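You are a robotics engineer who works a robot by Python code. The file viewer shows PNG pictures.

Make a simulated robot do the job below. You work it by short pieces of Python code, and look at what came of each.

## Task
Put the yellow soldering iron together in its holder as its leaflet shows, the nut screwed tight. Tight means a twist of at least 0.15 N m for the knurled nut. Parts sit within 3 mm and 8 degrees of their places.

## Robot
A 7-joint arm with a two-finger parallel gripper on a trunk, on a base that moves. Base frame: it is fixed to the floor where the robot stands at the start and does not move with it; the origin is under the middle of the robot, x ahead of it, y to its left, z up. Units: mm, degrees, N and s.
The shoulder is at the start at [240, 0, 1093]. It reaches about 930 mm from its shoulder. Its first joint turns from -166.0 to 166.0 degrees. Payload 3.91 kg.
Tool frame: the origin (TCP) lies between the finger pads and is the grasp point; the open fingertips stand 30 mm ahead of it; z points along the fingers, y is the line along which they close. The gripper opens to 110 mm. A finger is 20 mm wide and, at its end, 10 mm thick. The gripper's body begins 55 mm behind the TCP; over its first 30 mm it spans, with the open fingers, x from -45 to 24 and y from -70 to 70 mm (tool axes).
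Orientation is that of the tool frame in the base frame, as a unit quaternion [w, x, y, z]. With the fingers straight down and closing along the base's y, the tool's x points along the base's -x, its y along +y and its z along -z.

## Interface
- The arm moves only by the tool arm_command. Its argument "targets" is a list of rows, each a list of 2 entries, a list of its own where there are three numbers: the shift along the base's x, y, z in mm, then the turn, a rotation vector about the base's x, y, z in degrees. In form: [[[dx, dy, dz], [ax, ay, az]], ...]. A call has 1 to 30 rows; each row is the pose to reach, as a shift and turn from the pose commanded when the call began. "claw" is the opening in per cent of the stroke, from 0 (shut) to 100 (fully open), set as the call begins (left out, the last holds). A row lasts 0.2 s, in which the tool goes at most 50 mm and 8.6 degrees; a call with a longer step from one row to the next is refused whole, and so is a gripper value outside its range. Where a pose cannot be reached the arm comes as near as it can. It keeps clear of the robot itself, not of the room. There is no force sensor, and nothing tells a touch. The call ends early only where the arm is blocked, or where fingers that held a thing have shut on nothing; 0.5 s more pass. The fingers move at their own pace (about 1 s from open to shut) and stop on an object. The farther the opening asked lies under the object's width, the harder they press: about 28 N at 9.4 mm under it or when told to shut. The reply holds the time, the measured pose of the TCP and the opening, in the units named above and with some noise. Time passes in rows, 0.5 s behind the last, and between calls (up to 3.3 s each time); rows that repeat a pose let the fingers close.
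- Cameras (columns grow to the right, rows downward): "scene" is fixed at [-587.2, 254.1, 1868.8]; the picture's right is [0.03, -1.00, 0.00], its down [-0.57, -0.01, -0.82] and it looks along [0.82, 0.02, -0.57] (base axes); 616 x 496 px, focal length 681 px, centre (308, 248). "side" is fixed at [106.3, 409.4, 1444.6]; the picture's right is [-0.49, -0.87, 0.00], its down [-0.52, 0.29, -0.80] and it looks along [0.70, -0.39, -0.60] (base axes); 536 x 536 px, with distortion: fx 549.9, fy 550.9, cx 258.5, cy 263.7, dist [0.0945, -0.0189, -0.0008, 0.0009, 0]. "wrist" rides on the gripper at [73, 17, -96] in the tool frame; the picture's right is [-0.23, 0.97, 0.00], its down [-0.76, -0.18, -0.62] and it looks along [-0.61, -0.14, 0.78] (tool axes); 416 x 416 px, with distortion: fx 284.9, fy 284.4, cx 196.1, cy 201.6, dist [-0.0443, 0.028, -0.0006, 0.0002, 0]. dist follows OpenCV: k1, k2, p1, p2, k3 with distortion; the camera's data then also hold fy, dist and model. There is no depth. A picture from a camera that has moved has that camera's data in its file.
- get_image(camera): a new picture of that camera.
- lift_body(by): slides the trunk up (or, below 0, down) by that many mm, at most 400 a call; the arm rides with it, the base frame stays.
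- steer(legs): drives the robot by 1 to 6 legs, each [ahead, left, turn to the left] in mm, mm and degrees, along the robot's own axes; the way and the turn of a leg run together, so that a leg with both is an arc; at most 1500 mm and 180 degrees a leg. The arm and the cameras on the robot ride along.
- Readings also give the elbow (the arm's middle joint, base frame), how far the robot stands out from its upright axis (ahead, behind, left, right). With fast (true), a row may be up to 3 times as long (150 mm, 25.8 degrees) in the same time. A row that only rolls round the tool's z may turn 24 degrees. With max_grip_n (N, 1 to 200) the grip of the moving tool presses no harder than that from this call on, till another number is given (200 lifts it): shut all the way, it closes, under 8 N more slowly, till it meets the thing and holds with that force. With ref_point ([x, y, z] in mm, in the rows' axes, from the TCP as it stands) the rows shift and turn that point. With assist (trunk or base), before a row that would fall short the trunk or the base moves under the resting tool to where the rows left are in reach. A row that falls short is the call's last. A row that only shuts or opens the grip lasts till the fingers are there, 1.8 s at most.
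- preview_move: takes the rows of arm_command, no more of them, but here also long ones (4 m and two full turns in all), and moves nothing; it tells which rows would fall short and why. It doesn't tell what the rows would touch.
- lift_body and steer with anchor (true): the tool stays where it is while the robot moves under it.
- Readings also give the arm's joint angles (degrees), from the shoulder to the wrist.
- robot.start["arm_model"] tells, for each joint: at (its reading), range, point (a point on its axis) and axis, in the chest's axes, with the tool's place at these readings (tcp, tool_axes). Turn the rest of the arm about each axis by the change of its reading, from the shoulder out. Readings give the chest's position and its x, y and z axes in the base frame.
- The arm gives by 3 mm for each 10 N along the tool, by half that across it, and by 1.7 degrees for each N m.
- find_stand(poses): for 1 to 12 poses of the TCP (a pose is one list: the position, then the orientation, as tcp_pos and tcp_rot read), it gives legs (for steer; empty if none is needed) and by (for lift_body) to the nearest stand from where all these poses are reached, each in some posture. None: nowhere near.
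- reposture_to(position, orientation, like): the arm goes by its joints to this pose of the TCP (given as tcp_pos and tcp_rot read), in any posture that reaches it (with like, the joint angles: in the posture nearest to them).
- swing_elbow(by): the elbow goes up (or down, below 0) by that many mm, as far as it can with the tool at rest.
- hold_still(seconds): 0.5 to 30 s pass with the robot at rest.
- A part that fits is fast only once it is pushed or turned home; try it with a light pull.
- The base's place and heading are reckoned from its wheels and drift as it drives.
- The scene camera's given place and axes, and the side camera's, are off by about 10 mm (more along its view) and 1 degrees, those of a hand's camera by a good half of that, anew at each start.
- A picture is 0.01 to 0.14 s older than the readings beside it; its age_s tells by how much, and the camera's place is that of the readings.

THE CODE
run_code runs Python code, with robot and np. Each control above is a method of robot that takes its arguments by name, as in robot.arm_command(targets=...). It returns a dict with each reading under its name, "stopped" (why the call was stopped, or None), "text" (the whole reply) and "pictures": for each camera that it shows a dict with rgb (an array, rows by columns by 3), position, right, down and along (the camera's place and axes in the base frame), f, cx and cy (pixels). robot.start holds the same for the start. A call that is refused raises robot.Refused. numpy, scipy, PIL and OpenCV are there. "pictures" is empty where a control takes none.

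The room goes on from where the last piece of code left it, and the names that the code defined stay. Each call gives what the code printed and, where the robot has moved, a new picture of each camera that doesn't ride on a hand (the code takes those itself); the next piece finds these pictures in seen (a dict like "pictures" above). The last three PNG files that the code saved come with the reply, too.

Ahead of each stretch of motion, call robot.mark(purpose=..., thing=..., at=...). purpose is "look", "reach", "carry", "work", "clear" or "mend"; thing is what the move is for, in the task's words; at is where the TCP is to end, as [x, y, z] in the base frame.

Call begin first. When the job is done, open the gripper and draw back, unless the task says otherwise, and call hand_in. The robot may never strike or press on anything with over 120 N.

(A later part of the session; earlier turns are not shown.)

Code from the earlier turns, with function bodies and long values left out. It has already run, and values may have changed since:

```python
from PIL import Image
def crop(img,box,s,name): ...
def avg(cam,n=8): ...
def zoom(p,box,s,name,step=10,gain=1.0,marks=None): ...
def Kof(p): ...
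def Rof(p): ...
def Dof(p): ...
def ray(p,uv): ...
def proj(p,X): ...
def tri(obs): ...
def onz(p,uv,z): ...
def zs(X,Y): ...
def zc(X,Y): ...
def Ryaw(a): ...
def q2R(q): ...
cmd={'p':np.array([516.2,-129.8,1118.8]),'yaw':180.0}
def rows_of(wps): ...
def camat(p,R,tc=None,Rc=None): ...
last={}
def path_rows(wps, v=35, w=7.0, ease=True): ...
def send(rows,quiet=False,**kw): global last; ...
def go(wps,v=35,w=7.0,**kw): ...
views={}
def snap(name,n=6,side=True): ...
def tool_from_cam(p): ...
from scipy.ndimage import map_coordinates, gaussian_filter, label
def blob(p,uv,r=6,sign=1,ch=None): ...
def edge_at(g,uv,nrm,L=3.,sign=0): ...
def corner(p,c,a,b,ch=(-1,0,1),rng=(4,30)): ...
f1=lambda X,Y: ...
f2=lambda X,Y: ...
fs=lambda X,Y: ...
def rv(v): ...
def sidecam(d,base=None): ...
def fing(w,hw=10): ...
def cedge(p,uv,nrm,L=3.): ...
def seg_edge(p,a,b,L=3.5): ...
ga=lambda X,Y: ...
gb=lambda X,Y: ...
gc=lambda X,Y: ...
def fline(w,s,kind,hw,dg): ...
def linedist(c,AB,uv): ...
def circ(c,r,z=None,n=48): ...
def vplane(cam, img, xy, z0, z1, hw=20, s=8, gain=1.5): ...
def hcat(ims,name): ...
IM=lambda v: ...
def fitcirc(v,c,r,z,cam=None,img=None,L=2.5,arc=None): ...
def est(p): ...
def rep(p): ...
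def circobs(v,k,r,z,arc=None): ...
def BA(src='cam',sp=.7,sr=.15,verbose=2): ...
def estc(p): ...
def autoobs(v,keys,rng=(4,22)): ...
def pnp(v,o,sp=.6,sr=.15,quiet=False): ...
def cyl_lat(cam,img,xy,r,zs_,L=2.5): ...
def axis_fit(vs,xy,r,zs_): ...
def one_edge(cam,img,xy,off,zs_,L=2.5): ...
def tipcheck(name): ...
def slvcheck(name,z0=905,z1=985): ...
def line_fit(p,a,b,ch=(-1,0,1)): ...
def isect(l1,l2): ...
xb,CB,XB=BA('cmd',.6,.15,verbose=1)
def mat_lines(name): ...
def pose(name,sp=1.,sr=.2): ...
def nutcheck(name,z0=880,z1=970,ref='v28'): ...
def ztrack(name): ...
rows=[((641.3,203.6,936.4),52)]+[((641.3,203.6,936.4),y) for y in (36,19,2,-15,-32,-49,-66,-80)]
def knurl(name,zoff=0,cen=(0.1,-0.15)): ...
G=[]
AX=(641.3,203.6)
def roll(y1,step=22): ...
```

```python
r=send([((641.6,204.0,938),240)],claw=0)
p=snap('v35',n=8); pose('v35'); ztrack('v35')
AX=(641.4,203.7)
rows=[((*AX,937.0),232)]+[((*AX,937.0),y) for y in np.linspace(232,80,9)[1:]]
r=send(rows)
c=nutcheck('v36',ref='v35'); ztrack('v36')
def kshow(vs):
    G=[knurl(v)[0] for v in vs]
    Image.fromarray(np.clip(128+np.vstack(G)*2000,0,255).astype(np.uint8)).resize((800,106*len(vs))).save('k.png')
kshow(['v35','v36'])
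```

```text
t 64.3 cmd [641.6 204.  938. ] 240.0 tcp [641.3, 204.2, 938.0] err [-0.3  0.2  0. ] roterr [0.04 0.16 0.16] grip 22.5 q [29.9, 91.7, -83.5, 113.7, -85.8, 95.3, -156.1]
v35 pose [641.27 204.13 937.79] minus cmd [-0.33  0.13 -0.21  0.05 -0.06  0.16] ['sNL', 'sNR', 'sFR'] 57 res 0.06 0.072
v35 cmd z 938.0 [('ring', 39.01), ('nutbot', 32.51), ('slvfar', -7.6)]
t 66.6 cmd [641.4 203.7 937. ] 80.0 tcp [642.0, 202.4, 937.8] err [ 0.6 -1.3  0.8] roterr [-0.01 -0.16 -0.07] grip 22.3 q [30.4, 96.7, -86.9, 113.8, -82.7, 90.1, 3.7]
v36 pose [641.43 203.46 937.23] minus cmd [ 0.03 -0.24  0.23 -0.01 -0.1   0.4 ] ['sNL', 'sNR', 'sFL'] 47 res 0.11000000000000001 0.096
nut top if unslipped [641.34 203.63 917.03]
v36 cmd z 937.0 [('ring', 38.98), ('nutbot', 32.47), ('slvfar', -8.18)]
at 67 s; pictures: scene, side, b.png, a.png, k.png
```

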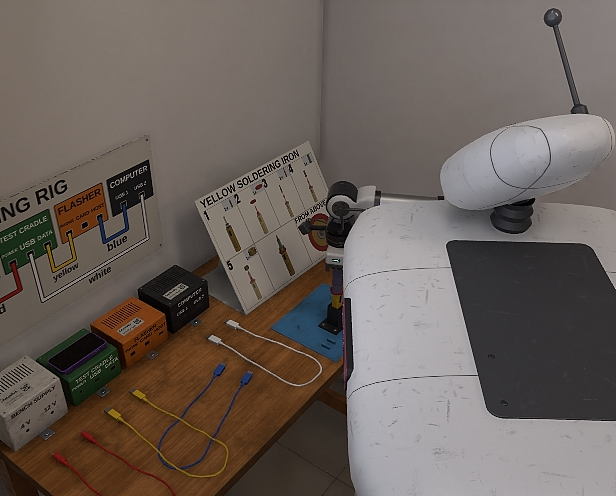

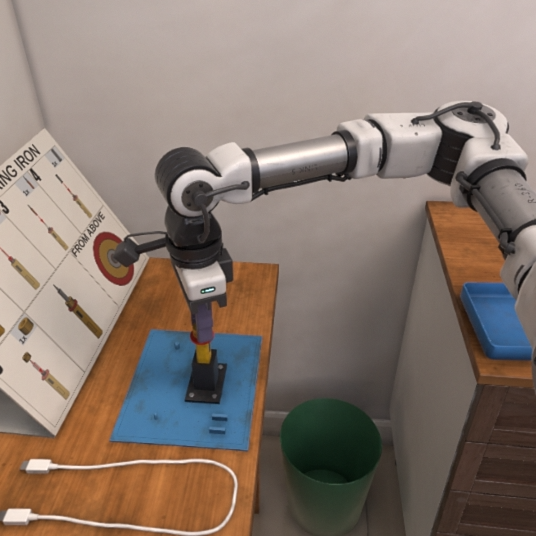

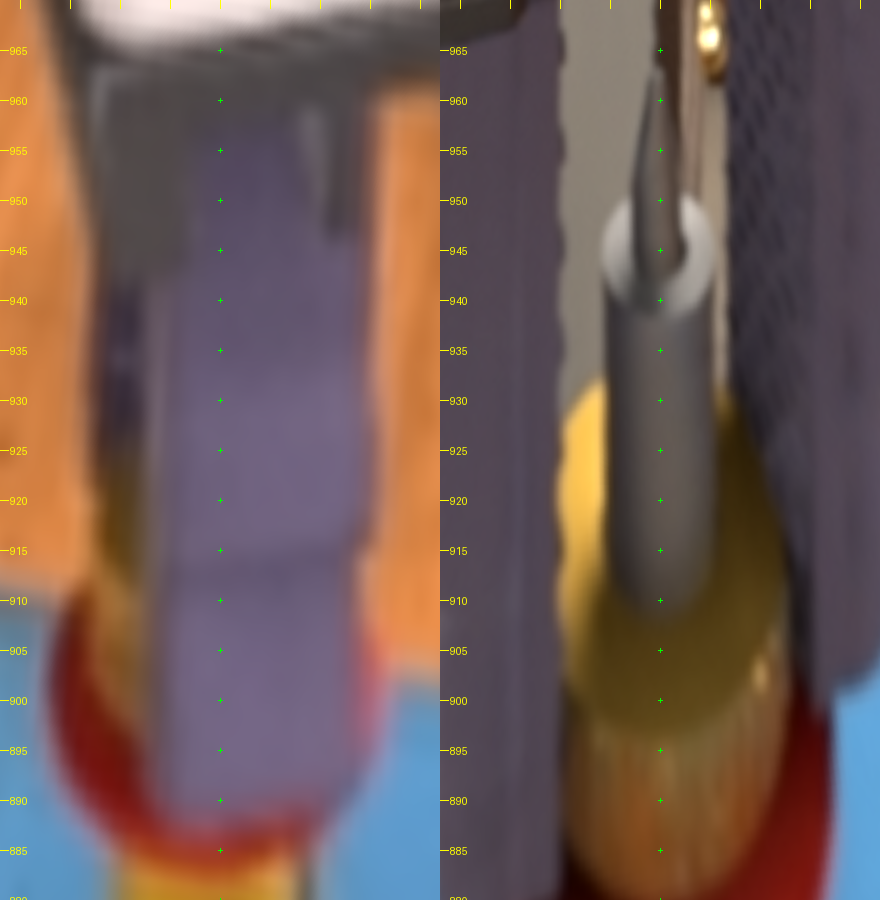

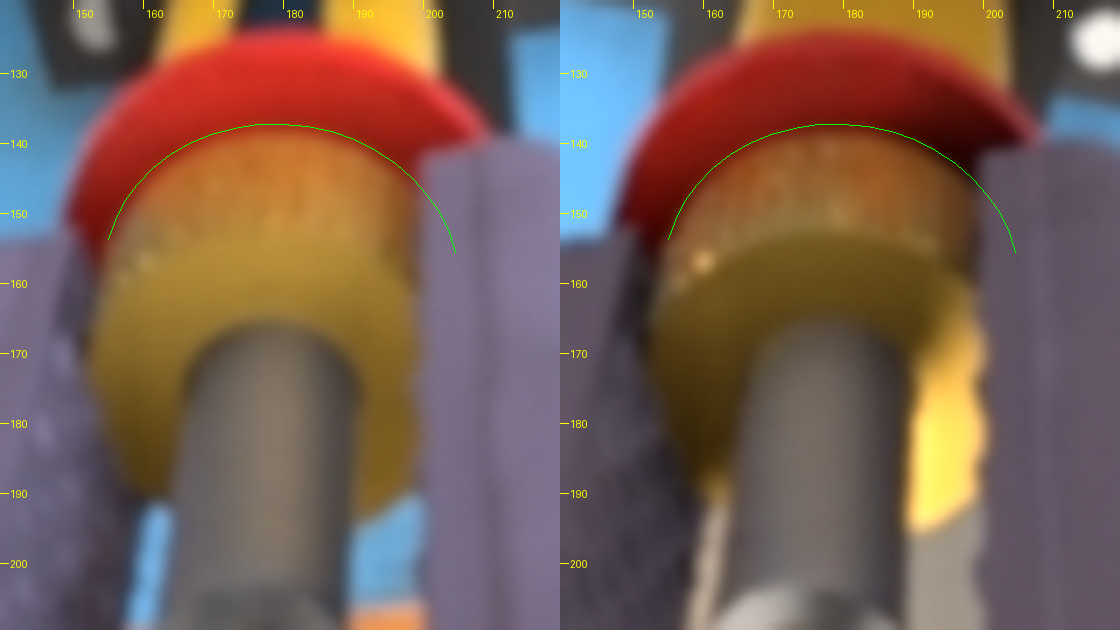

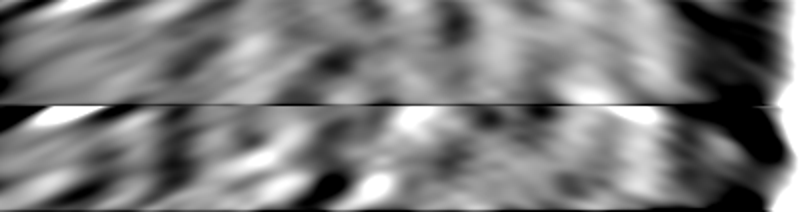

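```python
rows=[((*AX,936.1),72)]+[((*AX,936.1),y) for y in np.linspace(72,-80,9)[1:]]
r=send(rows)
c=nutcheck('v37',ref='v33'); ztrack('v37'); rep(views['v37'])
kshow(['v33','v35','v36','v37'])
```

```text
t 68.8 cmd [641.4 203.7 936.1] -80.0 tcp [642.0, 203.4, 938.0] err [ 0.6 -0.3  1.9] roterr [ 0.32  0.03 -0.18] grip 22.3 q [30.6, 106.6, -93.4, 113.9, -76.1, 80.1, 161.8]
v37 pose [641.36 203.91 936.58] minus cmd [-0.04  0.21  0.48  0.19 -0.17  0.11] ['sNR', 'sFL', 'sFR'] 56 res 0.06999999999999999 0.108
nut top if unslipped [641.59 203.85 916.38]
v37 cmd z 936.1 [('ring', 36.97), ('nutbot', 32.57), ('slvfar', -8.81)]
  cam-tool [640.22 203.71 936.39] minus cmd [-1.18  0.01  0.29] rot [ 0.29 -0.15 -0.15]
at 69 s; pictures: scene, side, b.png, a.png, k.png
```

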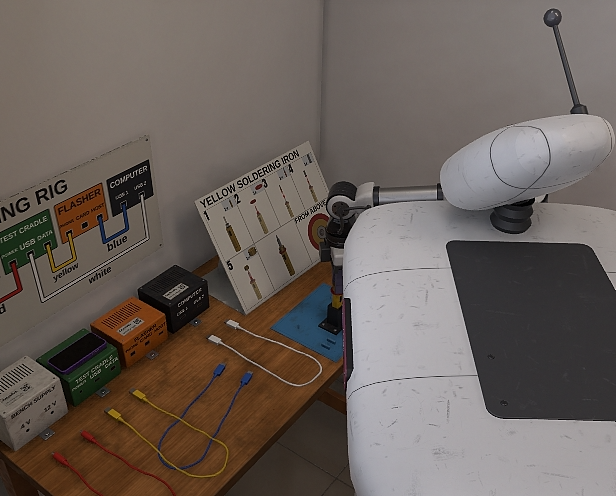

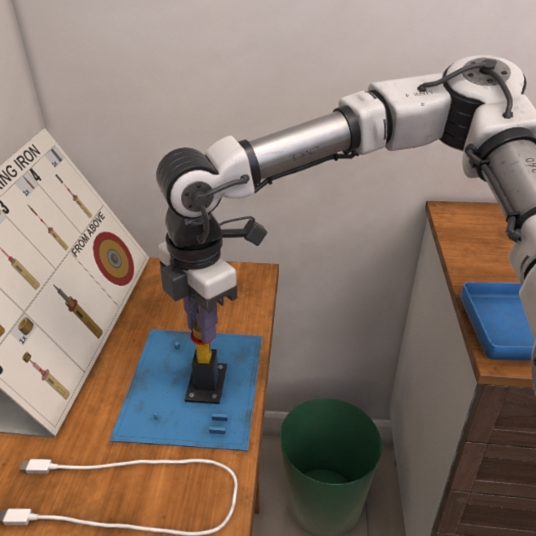

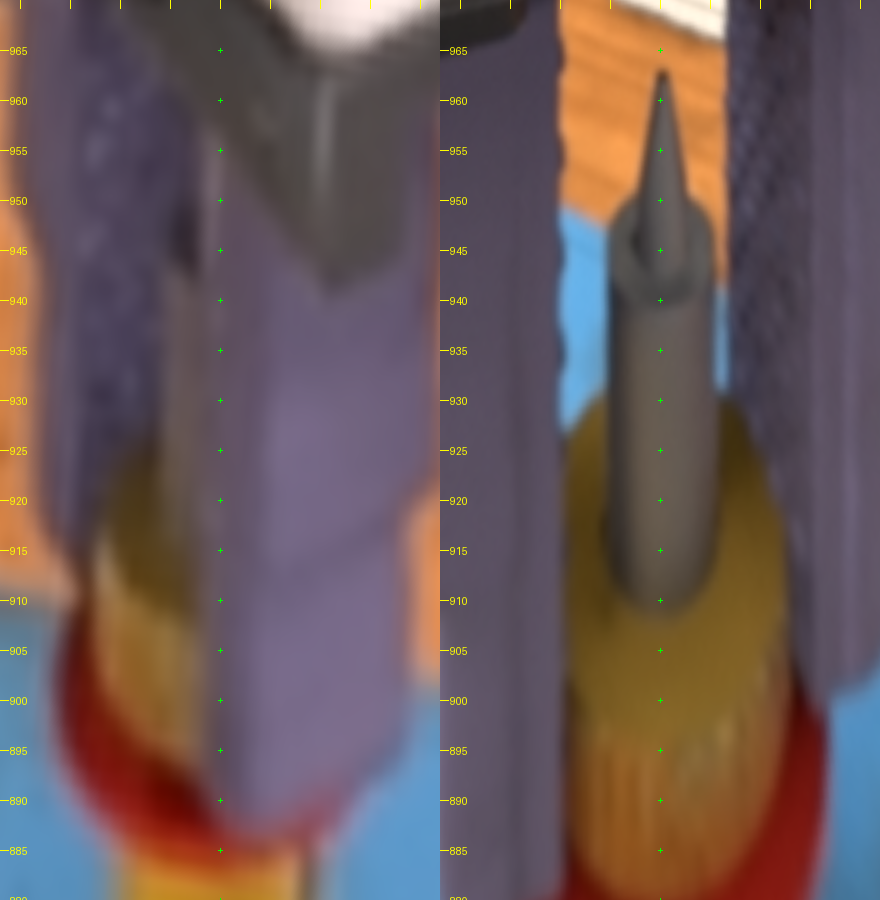

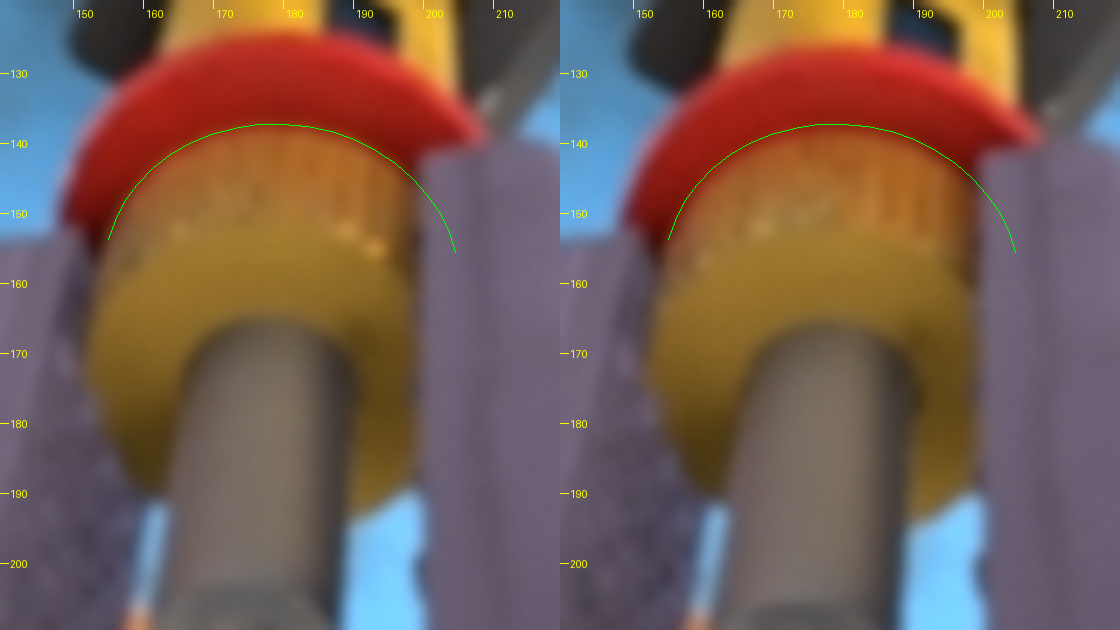

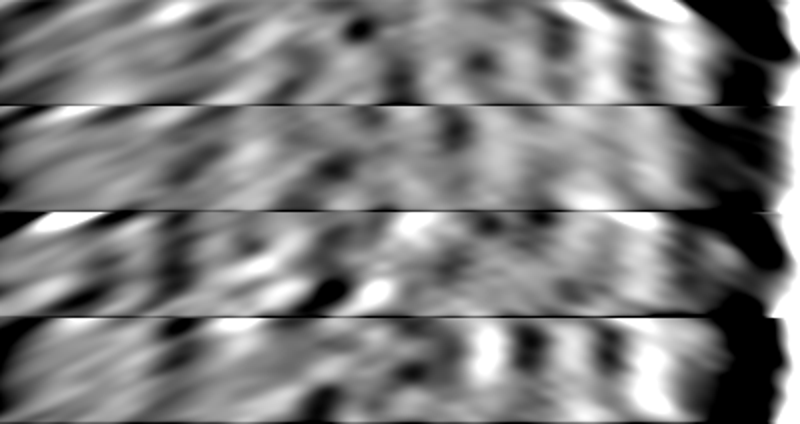

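```python
robot.mark(purpose='work',thing='knurled nut',at=[641.4,203.7,935.3])
r=send([((*AX,936.8),-80)],claw=30)
r=send(roll(240))
r=send([((*AX,936.8),240)],claw=0)
p=snap('v38',n=8); pose('v38'); ztrack('v38')
rows=[((*AX,935.8),232)]+[((*AX,935.8),y) for y in np.linspace(232,80,9)[1:]]
r=send(rows)
c=nutcheck('v39',ref='v36'); ztrack('v39')
kshow(['v38','v39'])
```

```text
t 69.5 cmd [641.4 203.7 936.8] -80.0 tcp [642.0, 203.4, 937.9] err [ 0.6 -0.3  1.1] roterr [-0.15 -0.18 -0.18] grip 33.5 q [30.3, 106.7, -93.5, 113.8, -76.0, 80.3, 161.9]
t 73.2 cmd [641.4 203.7 936.8] 240.0 tcp [641.3, 204.4, 936.5] err [-0.1  0.7 -0.3] roterr [-0.21  0.14  0.16] grip 33.5 q [29.8, 91.4, -83.8, 113.5, -86.2, 95.4, -156.1]
t 74.4 cmd [641.4 203.7 936.8] 240.0 tcp [640.9, 204.3, 937.0] err [-0.5  0.6  0.2] roterr [-0.16  0.04  0.16] grip 23.1 q [29.9, 91.3, -83.7, 113.6, -86.2, 95.2, -156.1]
v38 pose [641.73 203.92 936.47] minus cmd [ 0.33  0.22 -0.33  0.02 -0.07  0.07] ['sNL', 'sNR', 'sFR'] 56 res 0.08000000000000002 0.072
v38 cmd z 936.8 [('ring', 37.2), ('nutbot', 31.92), ('slvfar', -9.3)]
t 76.7 cmd [641.4 203.7 935.8] 80.0 tcp [641.5, 202.3, 936.3] err [ 0.1 -1.4  0.5] roterr [ 0.    0.   -0.07] grip 22.2 q [30.4, 96.5, -86.9, 113.7, -82.7, 90.2, 3.6]
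v39 pose [641.44 203.44 935.73] minus cmd [ 0.04 -0.26 -0.07  0.06  0.02  0.27] ['sNL', 'sNR', 'sFL'] 47 res 0.11000000000000001 0.072
nut top if unslipped [641.31 203.63 915.53]
v39 cmd z 935.8 [('ring', 37.04), ('nutbot', 31.76), ('slvfar', -10.14)]
at 77 s; pictures: scene, side, b.png, a.png, k.png
```

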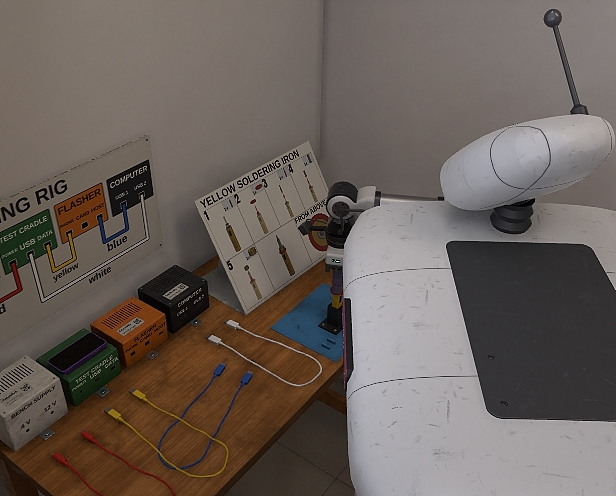

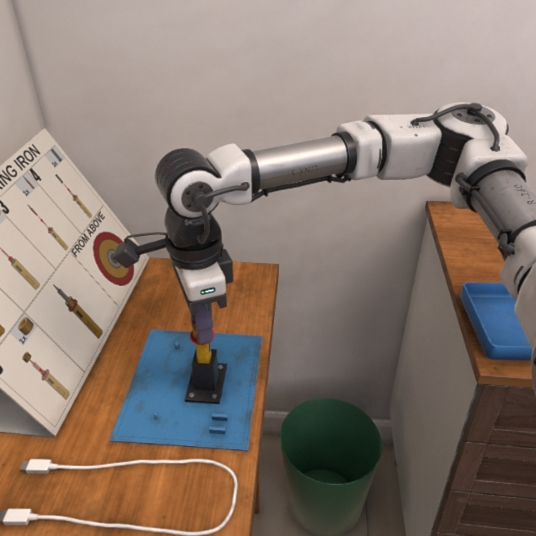

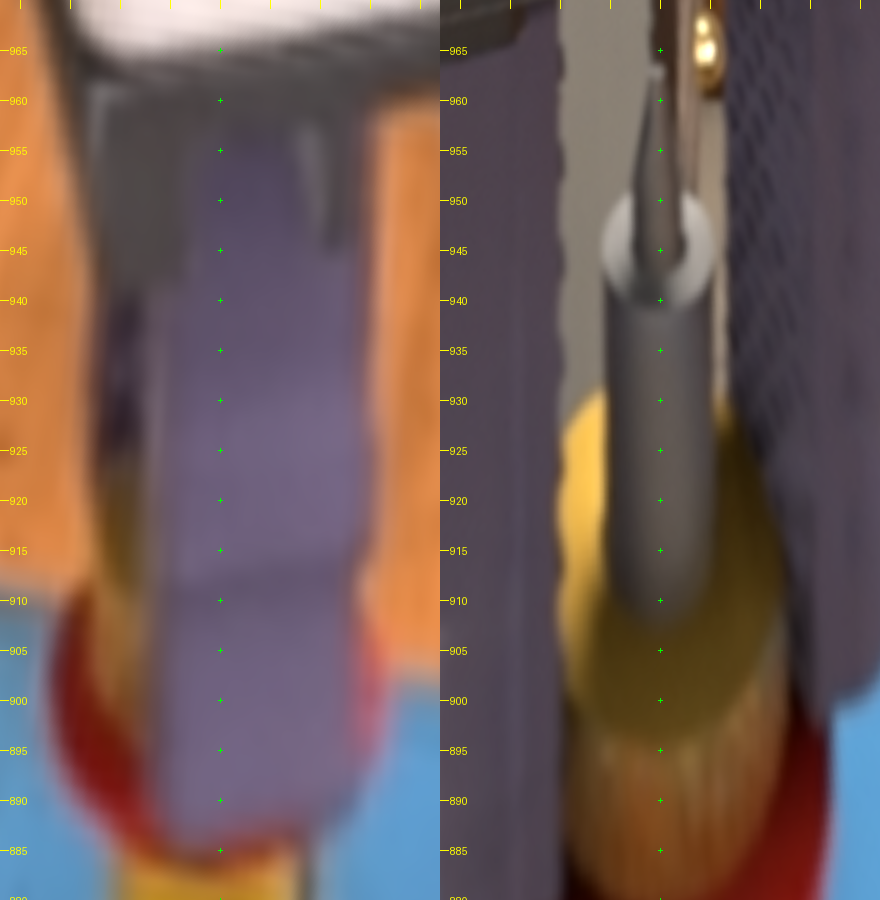

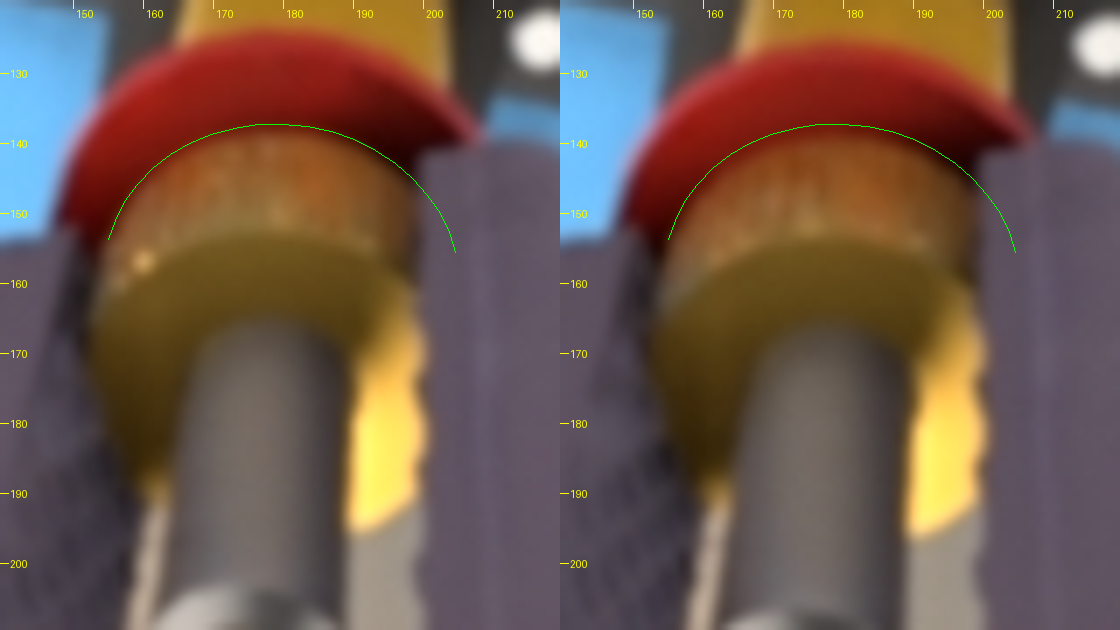

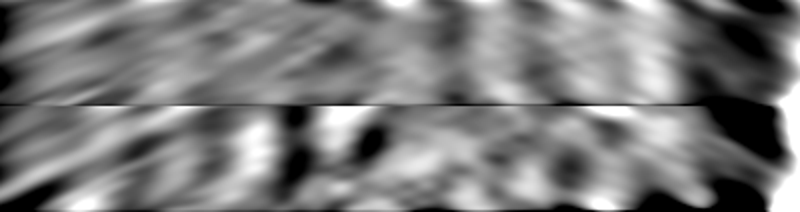

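```python
rows=[((*AX,935.0),72)]+[((*AX,935.0),y) for y in np.linspace(72,-80,9)[1:]]
r=send(rows)
c=nutcheck('v40',ref='v37'); ztrack('v40'); rep(views['v40'])
kshow(['v37','v38','v39','v40'])
```

```text
t 78.8 cmd [641.4 203.7 935. ] -80.0 tcp [641.3, 204.2, 935.7] err [-0.1  0.5  0.7] roterr [ 0.18 -0.15 -0.18] grip 22.2 q [30.5, 106.2, -93.3, 114.0, -76.5, 80.4, 161.9]
v40 pose [641.33 203.82 934.99] minus cmd [-0.07  0.12 -0.01  0.14 -0.23  0.36] ['sNR', 'sFL', 'sFR'] 56 res 0.11000000000000001 0.105
nut top if unslipped [641.59 203.75 914.79]
v40 cmd z 935.0 [('ring', 35.15), ('nutbot', 31.83), ('slvfar', -10.77)]
  cam-tool [641.15 204.16 935.54] minus cmd [-0.25  0.46  0.54] rot [ 0.25 -0.18 -0.07]
at 79 s; pictures: scene, side, b.png, a.png, k.png
```

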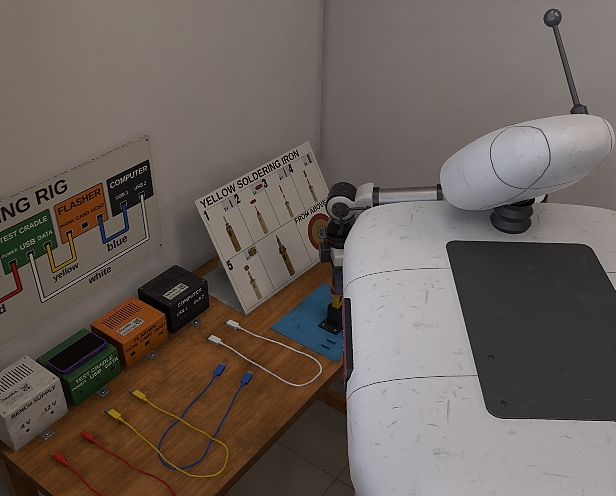

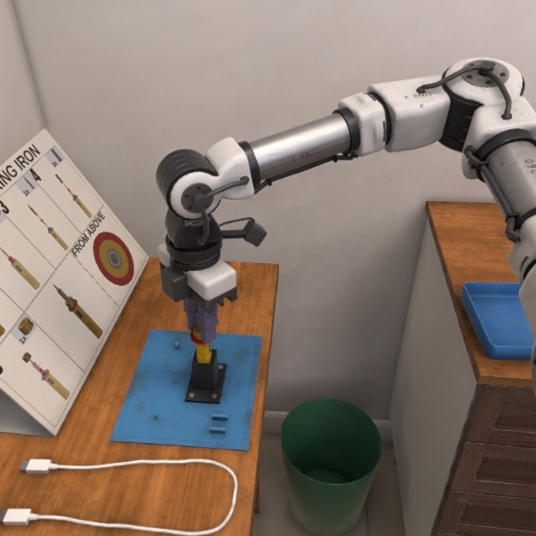

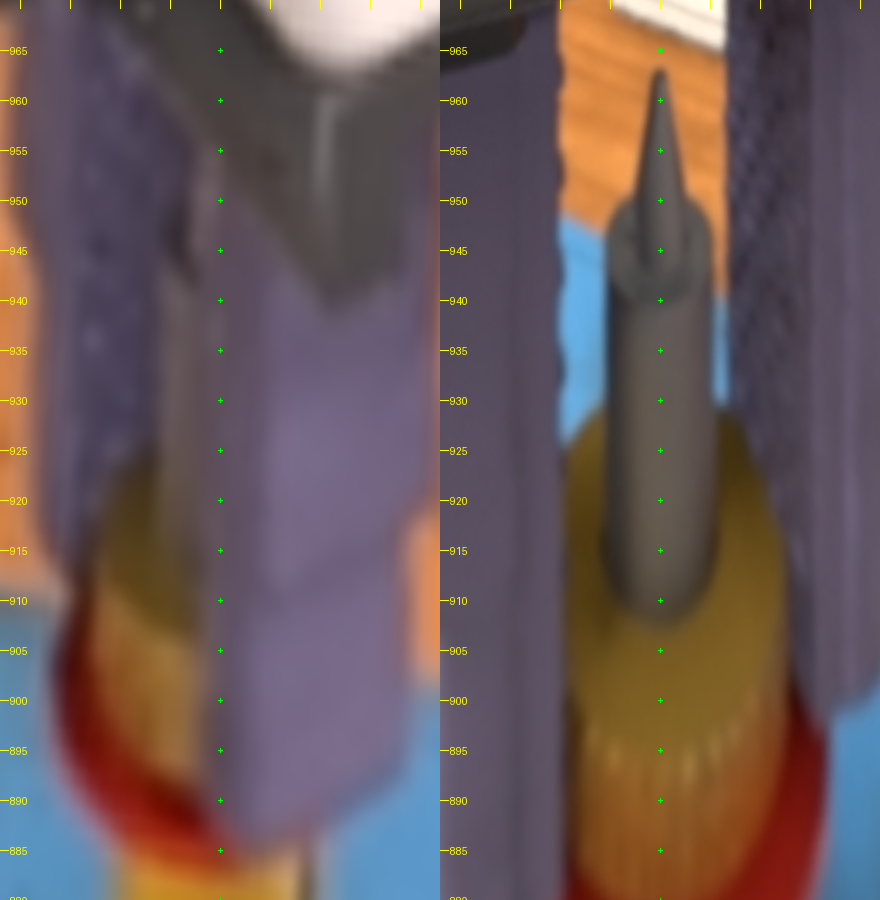

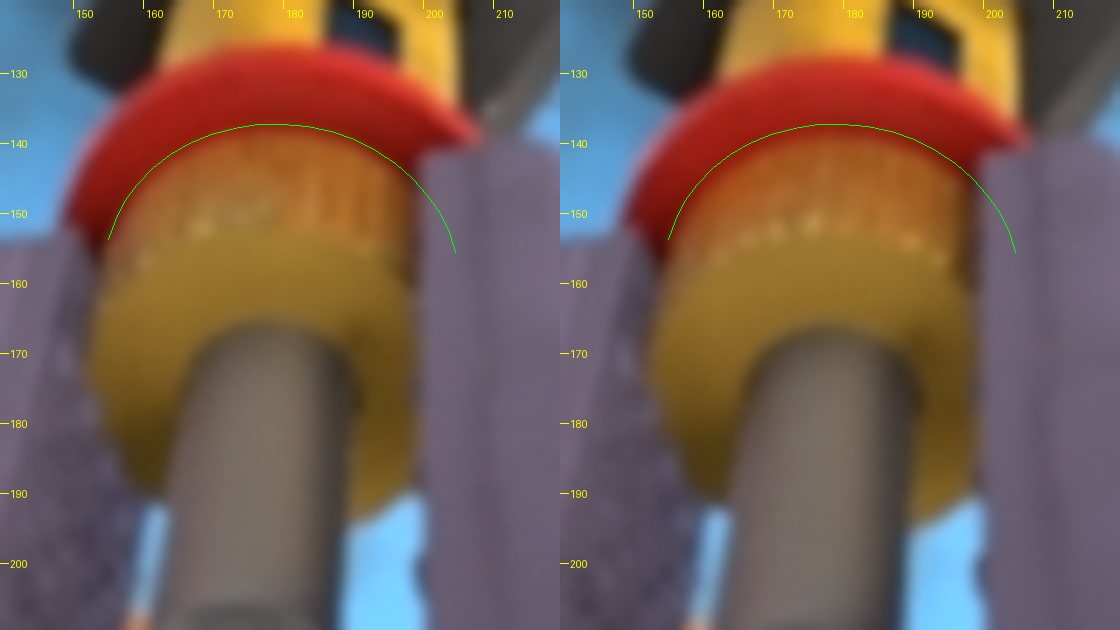

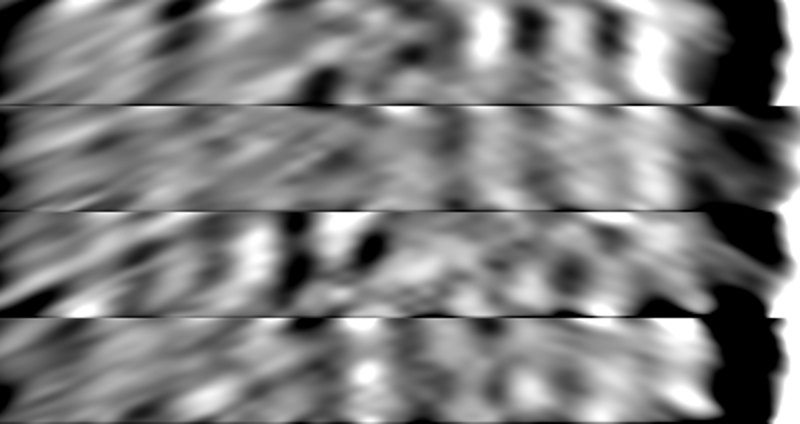

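```python
robot.mark(purpose='work',thing='knurled nut',at=[641.4,203.7,934.8])
r=send([((*AX,935.6),-80)],claw=30)
r=send(roll(240))
r=send([((*AX,935.6),240)],claw=0)
p=snap('v41',n=8); pose('v41'); ztrack('v41')
rows=[((*AX,934.9),232)]+[((*AX,934.9),y) for y in np.linspace(232,150,6)[1:]]
r=send(rows)
c=nutcheck('v42',ref='v31'); ztrack('v42'); rep(views['v42'])
kshow(['v35','v38','v41','v42'])
```

```text
t 79.6 cmd [641.4 203.7 935.6] -80.0 tcp [642.5, 203.6, 936.7] err [ 1.1 -0.1  1.1] roterr [ 0.25 -0.06 -0.02] grip 33.7 q [30.5, 106.1, -93.3, 113.8, -76.5, 80.4, 161.7]
t 83.3 cmd [641.4 203.7 935.6] 240.0 tcp [641.6, 204.5, 936.3] err [0.2 0.8 0.7] roterr [0.03 0.41 0.26] grip 33.7 q [30.0, 91.4, -83.6, 113.6, -85.9, 95.2, -156.3]
t 84.5 cmd [641.4 203.7 935.6] 240.0 tcp [641.5, 204.3, 936.2] err [0.1 0.6 0.6] roterr [ 0.06 -0.1   0.16] grip 22.8 q [30.1, 91.4, -83.6, 113.8, -86.1, 95.1, -156.2]
v41 pose [641.53 203.1  935.27] minus cmd [ 0.13 -0.6  -0.33  0.12 -0.18  0.15] ['sNL', 'sNR', 'sFR'] 56 res 0.06 0.066
v41 cmd z 935.6 [('ring', 34.72), ('nutbot', 30.92), ('slvfar', -10.96)]
t 86.1 cmd [641.4 203.7 934.9] 150.0 tcp [641.5, 203.8, 934.8] err [ 0.1  0.1 -0.1] roterr [-0.08  0.14 -0.02] grip 22.6 q [30.1, 93.6, -85.1, 113.7, -84.7, 93.1, -66.0]
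v42 pose [641.04 203.76 934.58] minus cmd [-0.36  0.06 -0.32 -0.11 -0.22  0.31] ['sNL', 'sNR'] 43 res 0.06 0.129
nut top if unslipped [640.92 203.66 914.38]
v42 cmd z 934.9 [('ring', 34.87), ('nutbot', 30.67), ('slvfar', -11.23)]
  cam-tool [641.54 203.91 934.61] minus cmd [ 0.14  0.21 -0.29] rot [-0.17 -0.06 -0.08]
at 86 s; pictures: scene, side, b.png, a.png, k.png
```

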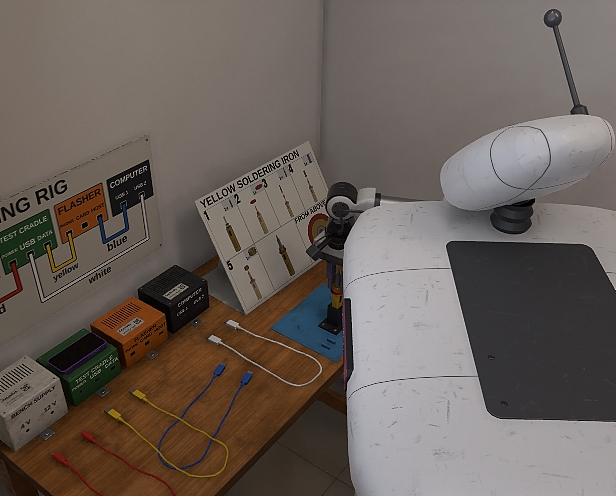

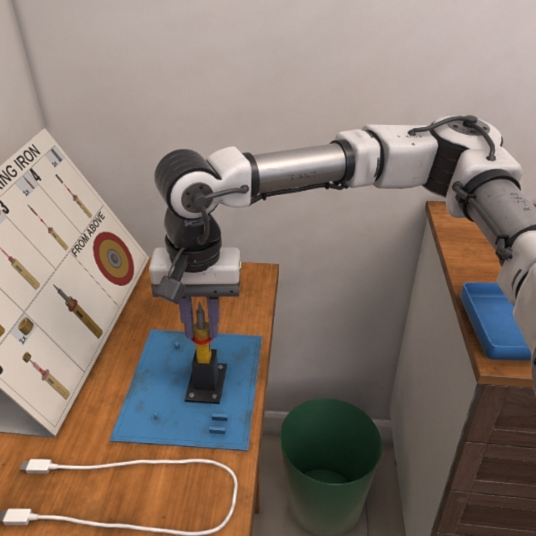

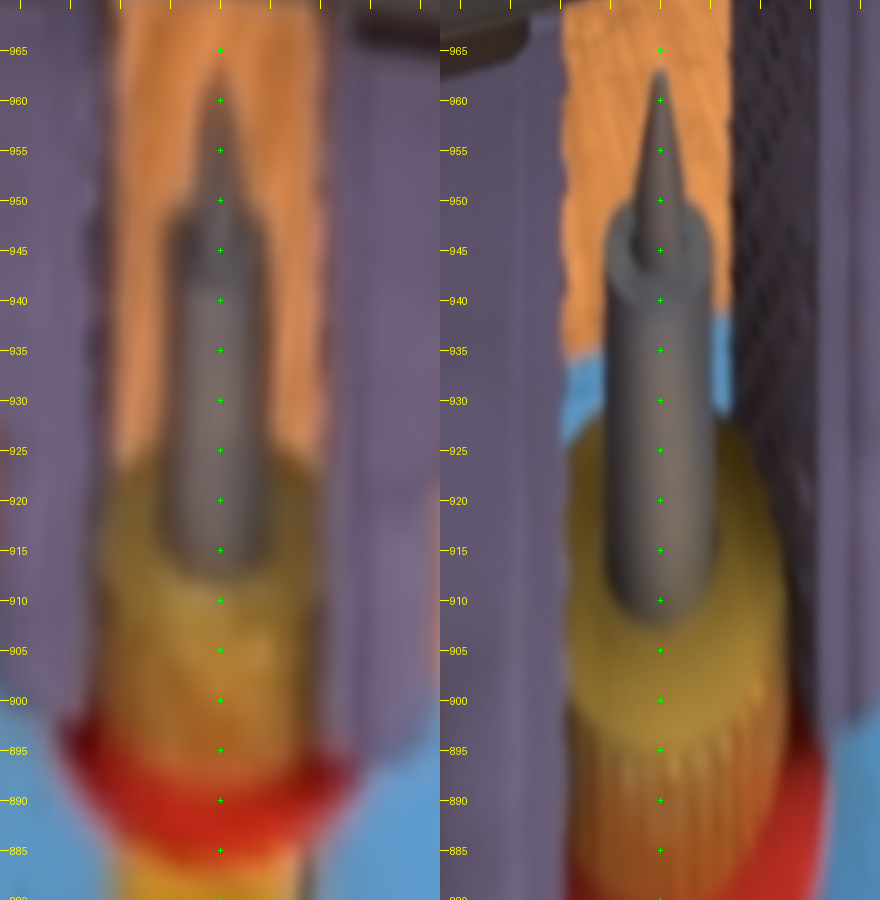

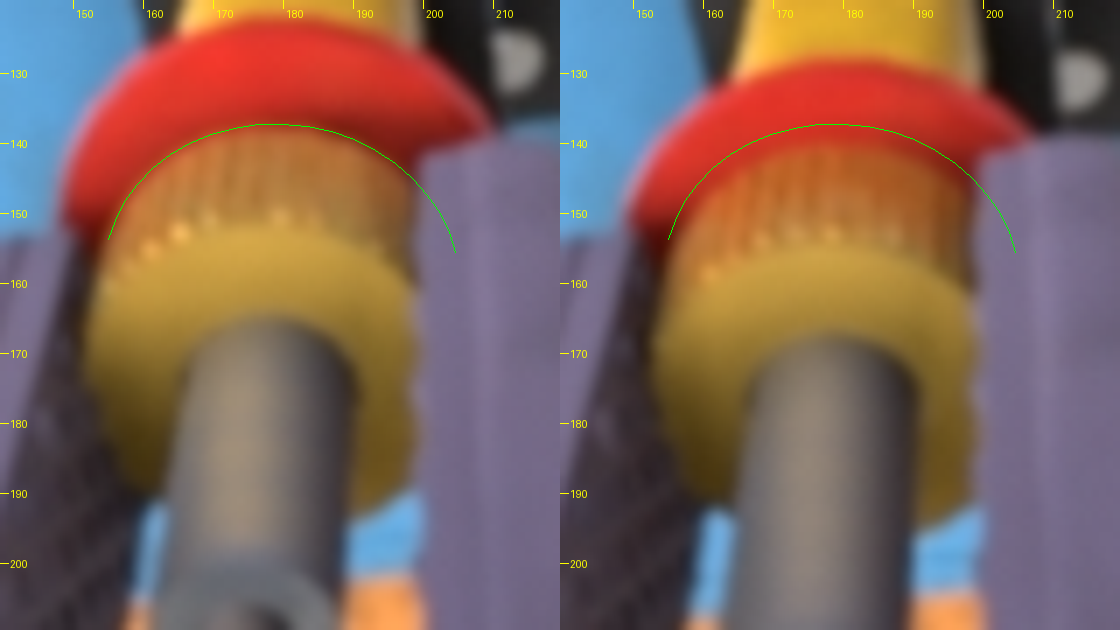

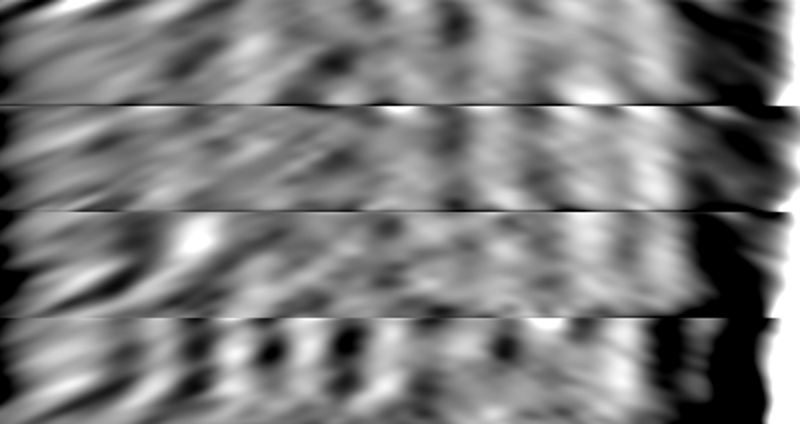

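```python
r=send([((*AX,934.9),y) for y in (145,140,135)])
c=nutcheck('v43',ref='v42'); ztrack('v43'); rep(views['v43'])
def kshow(vs,zoff=-2):
    G=[knurl(v,zoff)[0] for v in vs]
    Image.fromarray(np.clip(128+np.vstack(G)*2000,0,255).astype(np.uint8)).resize((800,106*len(vs))).save('k.png')
    for v in vs:
        g,Ns,F=knurl(v,zoff); z=F[Ns==36][0]; print(v,'amp',abs(z).round(4),'knurl phase (deg of 10)',(np.degrees(np.angle(z))/36).round(1))
kshow(['v42','v43'])
```

```text
t 87.1 cmd [641.4 203.7 934.9] 135.0 tcp [641.4, 203.6, 934.7] err [ 0.  -0.1 -0.2] roterr [ 0.11 -0.04 -0.03] grip 22.6 q [30.3, 94.2, -85.5, 113.8, -84.4, 92.4, -51.0]
v43 pose [640.95 203.69 934.76] minus cmd [-0.45 -0.01 -0.14 -0.01 -0.21  0.4 ] ['sNL', 'sNR'] 41 res 0.06999999999999999 0.111
nut top if unslipped [640.81 203.69 914.55]
v43 cmd z 934.9 [('ring', 34.88), ('nutbot', 31.58), ('slvfar', -11.22)]
  cam-tool [640.26 204.   935.48] minus cmd [-1.14  0.3   0.58] rot [-0.15 -0.02 -0.15]
v42 amp 0.0073 knurl phase (deg of 10) 4.6
v43 amp 0.0075 knurl phase (deg of 10) 4.4
at 87 s; pictures: scene, side, b.png, a.png, k.png
```

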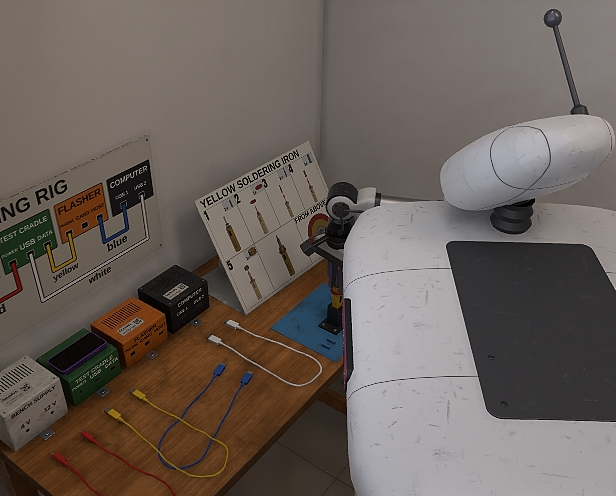

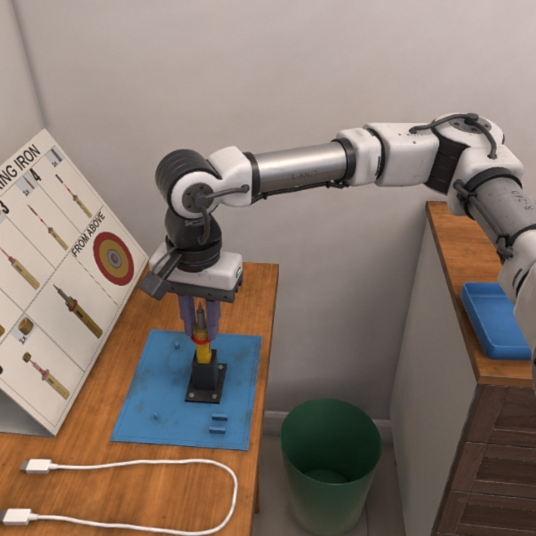

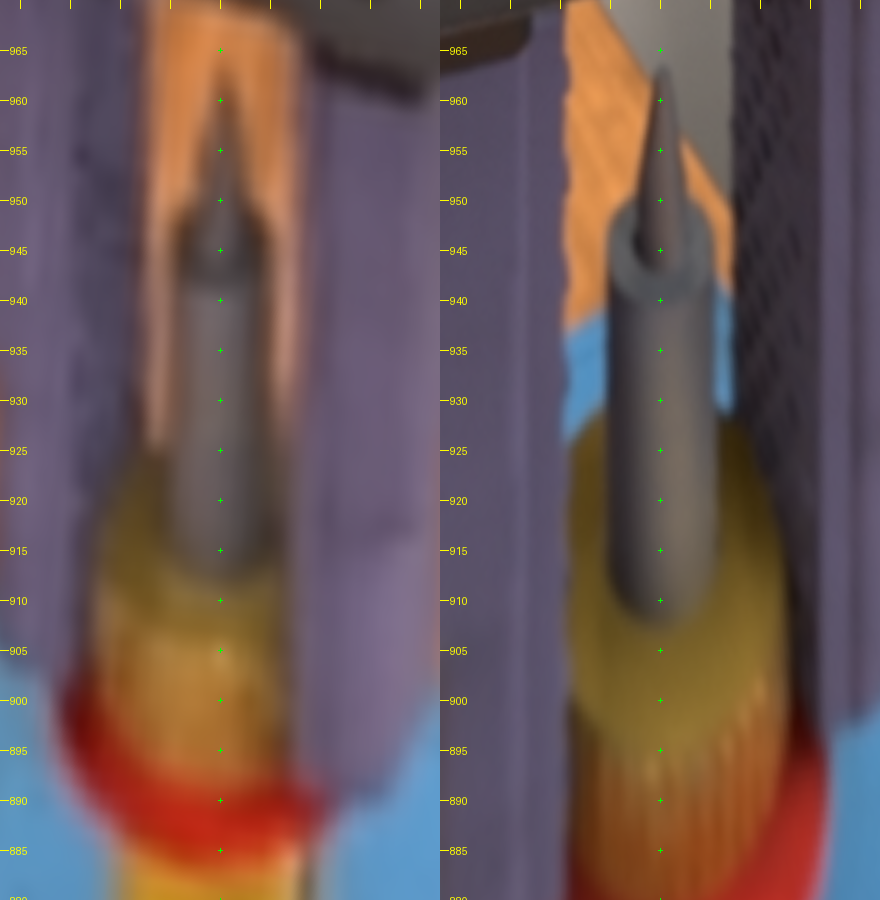

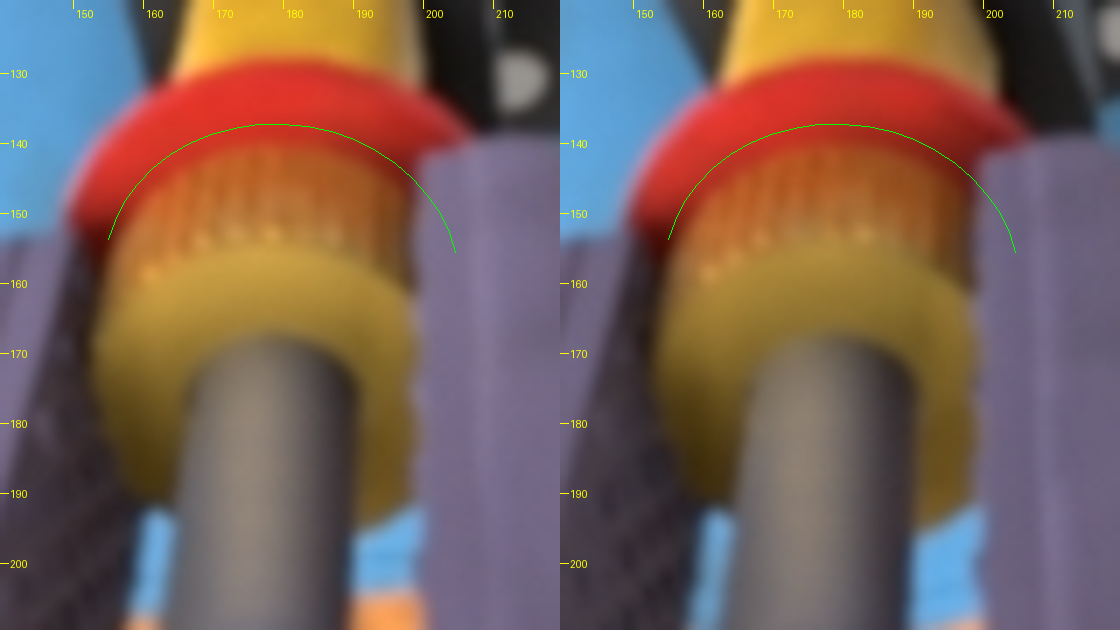

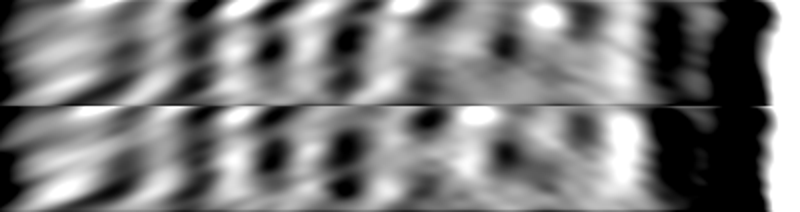

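```python
rows=[((*AX,934.4),128)]+[((*AX,934.4),y) for y in np.linspace(128,20,8)[1:]]
r=send(rows)
c=nutcheck('v44',ref='v43'); ztrack('v44'); rep(views['v44'])
kshow(['v42','v43','v44'])
```

```text
t 89.3 cmd [641.4 203.7 934.4] 20.0 tcp [641.0, 201.8, 933.8] err [-0.4 -1.9 -0.6] roterr [0.11 0.02 0.28] grip 23.3 q [30.6, 99.1, -88.9, 113.9, -81.2, 87.1, 62.8]
v44 pose [641.35 203.2  933.62] minus cmd [-0.05 -0.5  -0.78  0.34 -0.02  0.33] ['sNL', 'sFL', 'sFR'] 47 res 0.09000000000000001 0.162
nut top if unslipped [641.45 203.51 913.42]
v44 cmd z 934.4 [('ring', 33.64), ('nutbot', 31.02), ('slvfar', -12.03)]
  cam-tool [640.87 202.6  933.98] minus cmd [-0.53 -1.1  -0.42] rot [0.29 0.1  0.3 ]
v42 amp 0.0073 knurl phase (deg of 10) 4.6
v43 amp 0.0075 knurl phase (deg of 10) 4.4
v44 amp 0.0017 knurl phase (deg of 10) 4.8
at 89 s; pictures: scene, side, b.png, a.png, k.png
```

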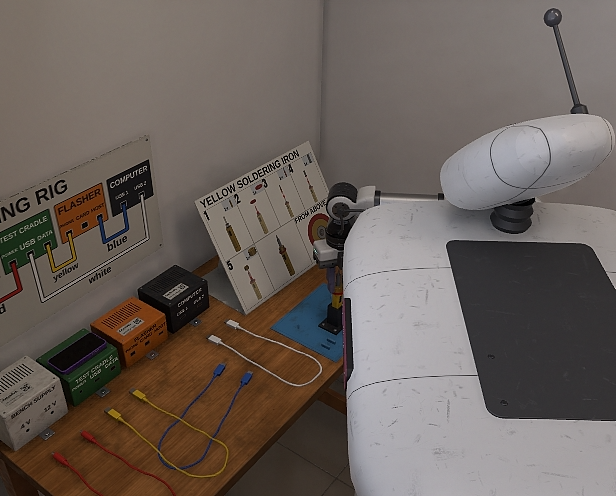

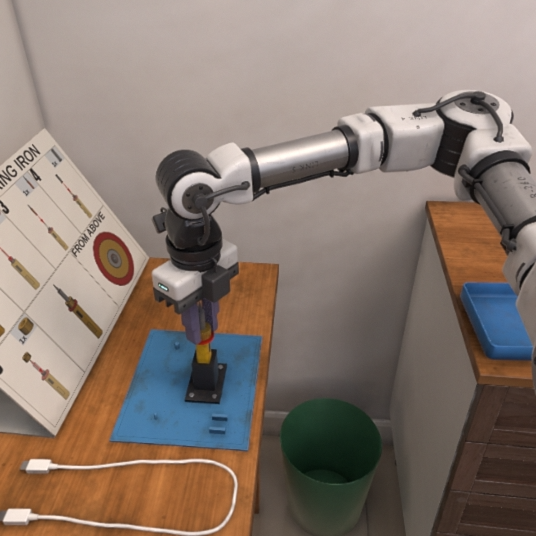

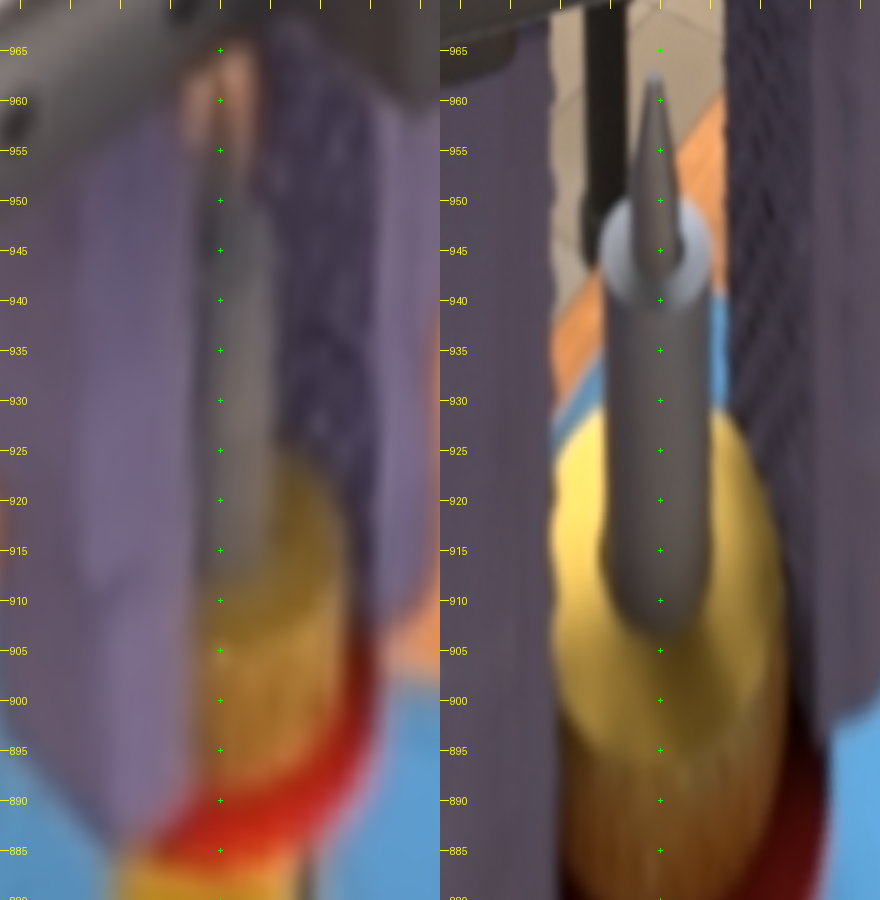

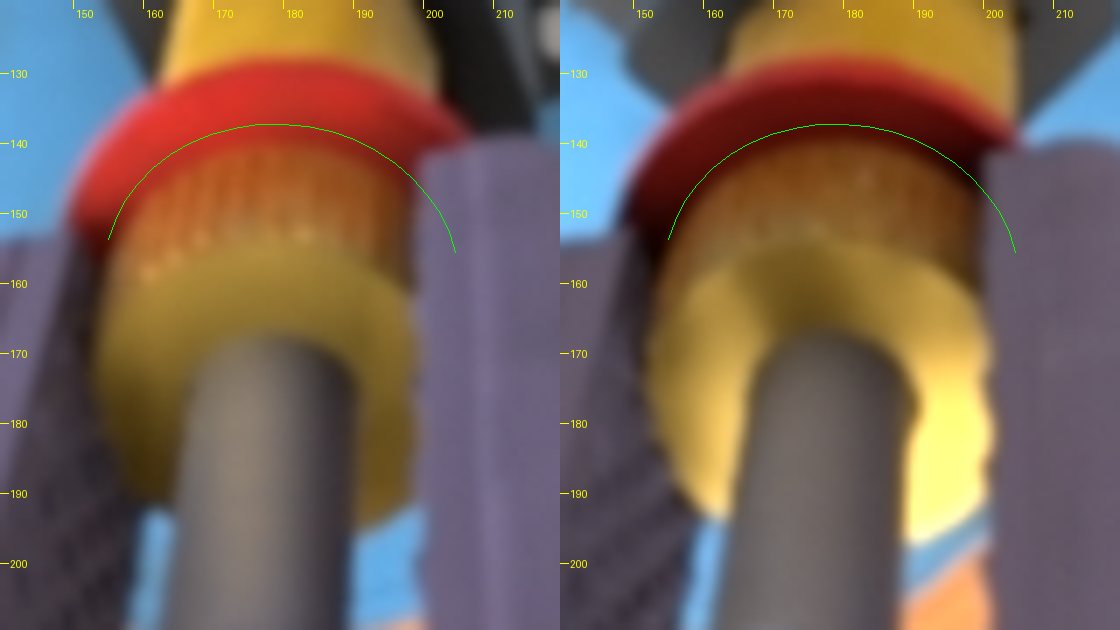

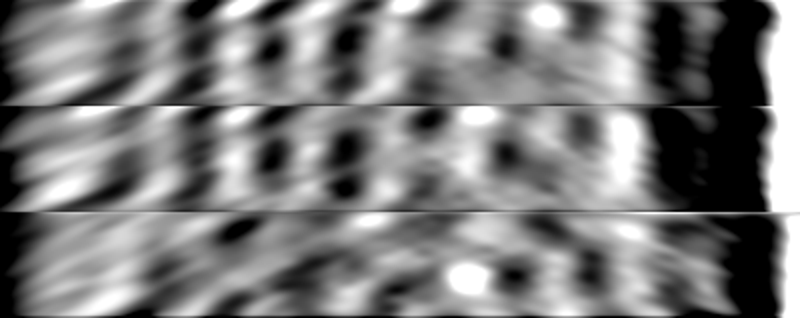

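```python
r=send([((*AX,934.4),y) for y in (15,10,5)])
c=nutcheck('v45',ref='v44'); ztrack('v45'); rep(views['v45'])
kshow(['v43','v44','v45'])
```

```text
t 90.5 cmd [641.4 203.7 934.4] 5.0 tcp [640.9, 201.9, 934.0] err [-0.5 -1.8 -0.4] roterr [ 0.23 -0.1   0.16] grip 24.2 q [30.7, 99.5, -89.1, 113.9, -81.0, 86.8, 78.0]
v45 pose [641.56 203.35 933.58] minus cmd [ 0.16 -0.35 -0.82  0.41  0.1   0.13] ['sFL', 'sFR'] 47 res 0.11000000000000001 0.156
nut top if unslipped [641.66 203.66 913.38]
v45 cmd z 934.4 [('ring', 33.85), ('nutbot', 31.27), ('slvfar', -11.87)]
  cam-tool [641.3  204.58 933.83] minus cmd [-0.1   0.88 -0.57] rot [ 0.3  -0.02  0.15]
v43 amp 0.0075 knurl phase (deg of 10) 4.4
v44 amp 0.0017 knurl phase (deg of 10) 4.8
v45 amp 0.002 knurl phase (deg of 10) 2.2
at 91 s; pictures: scene, side, b.png, a.png, k.png
```

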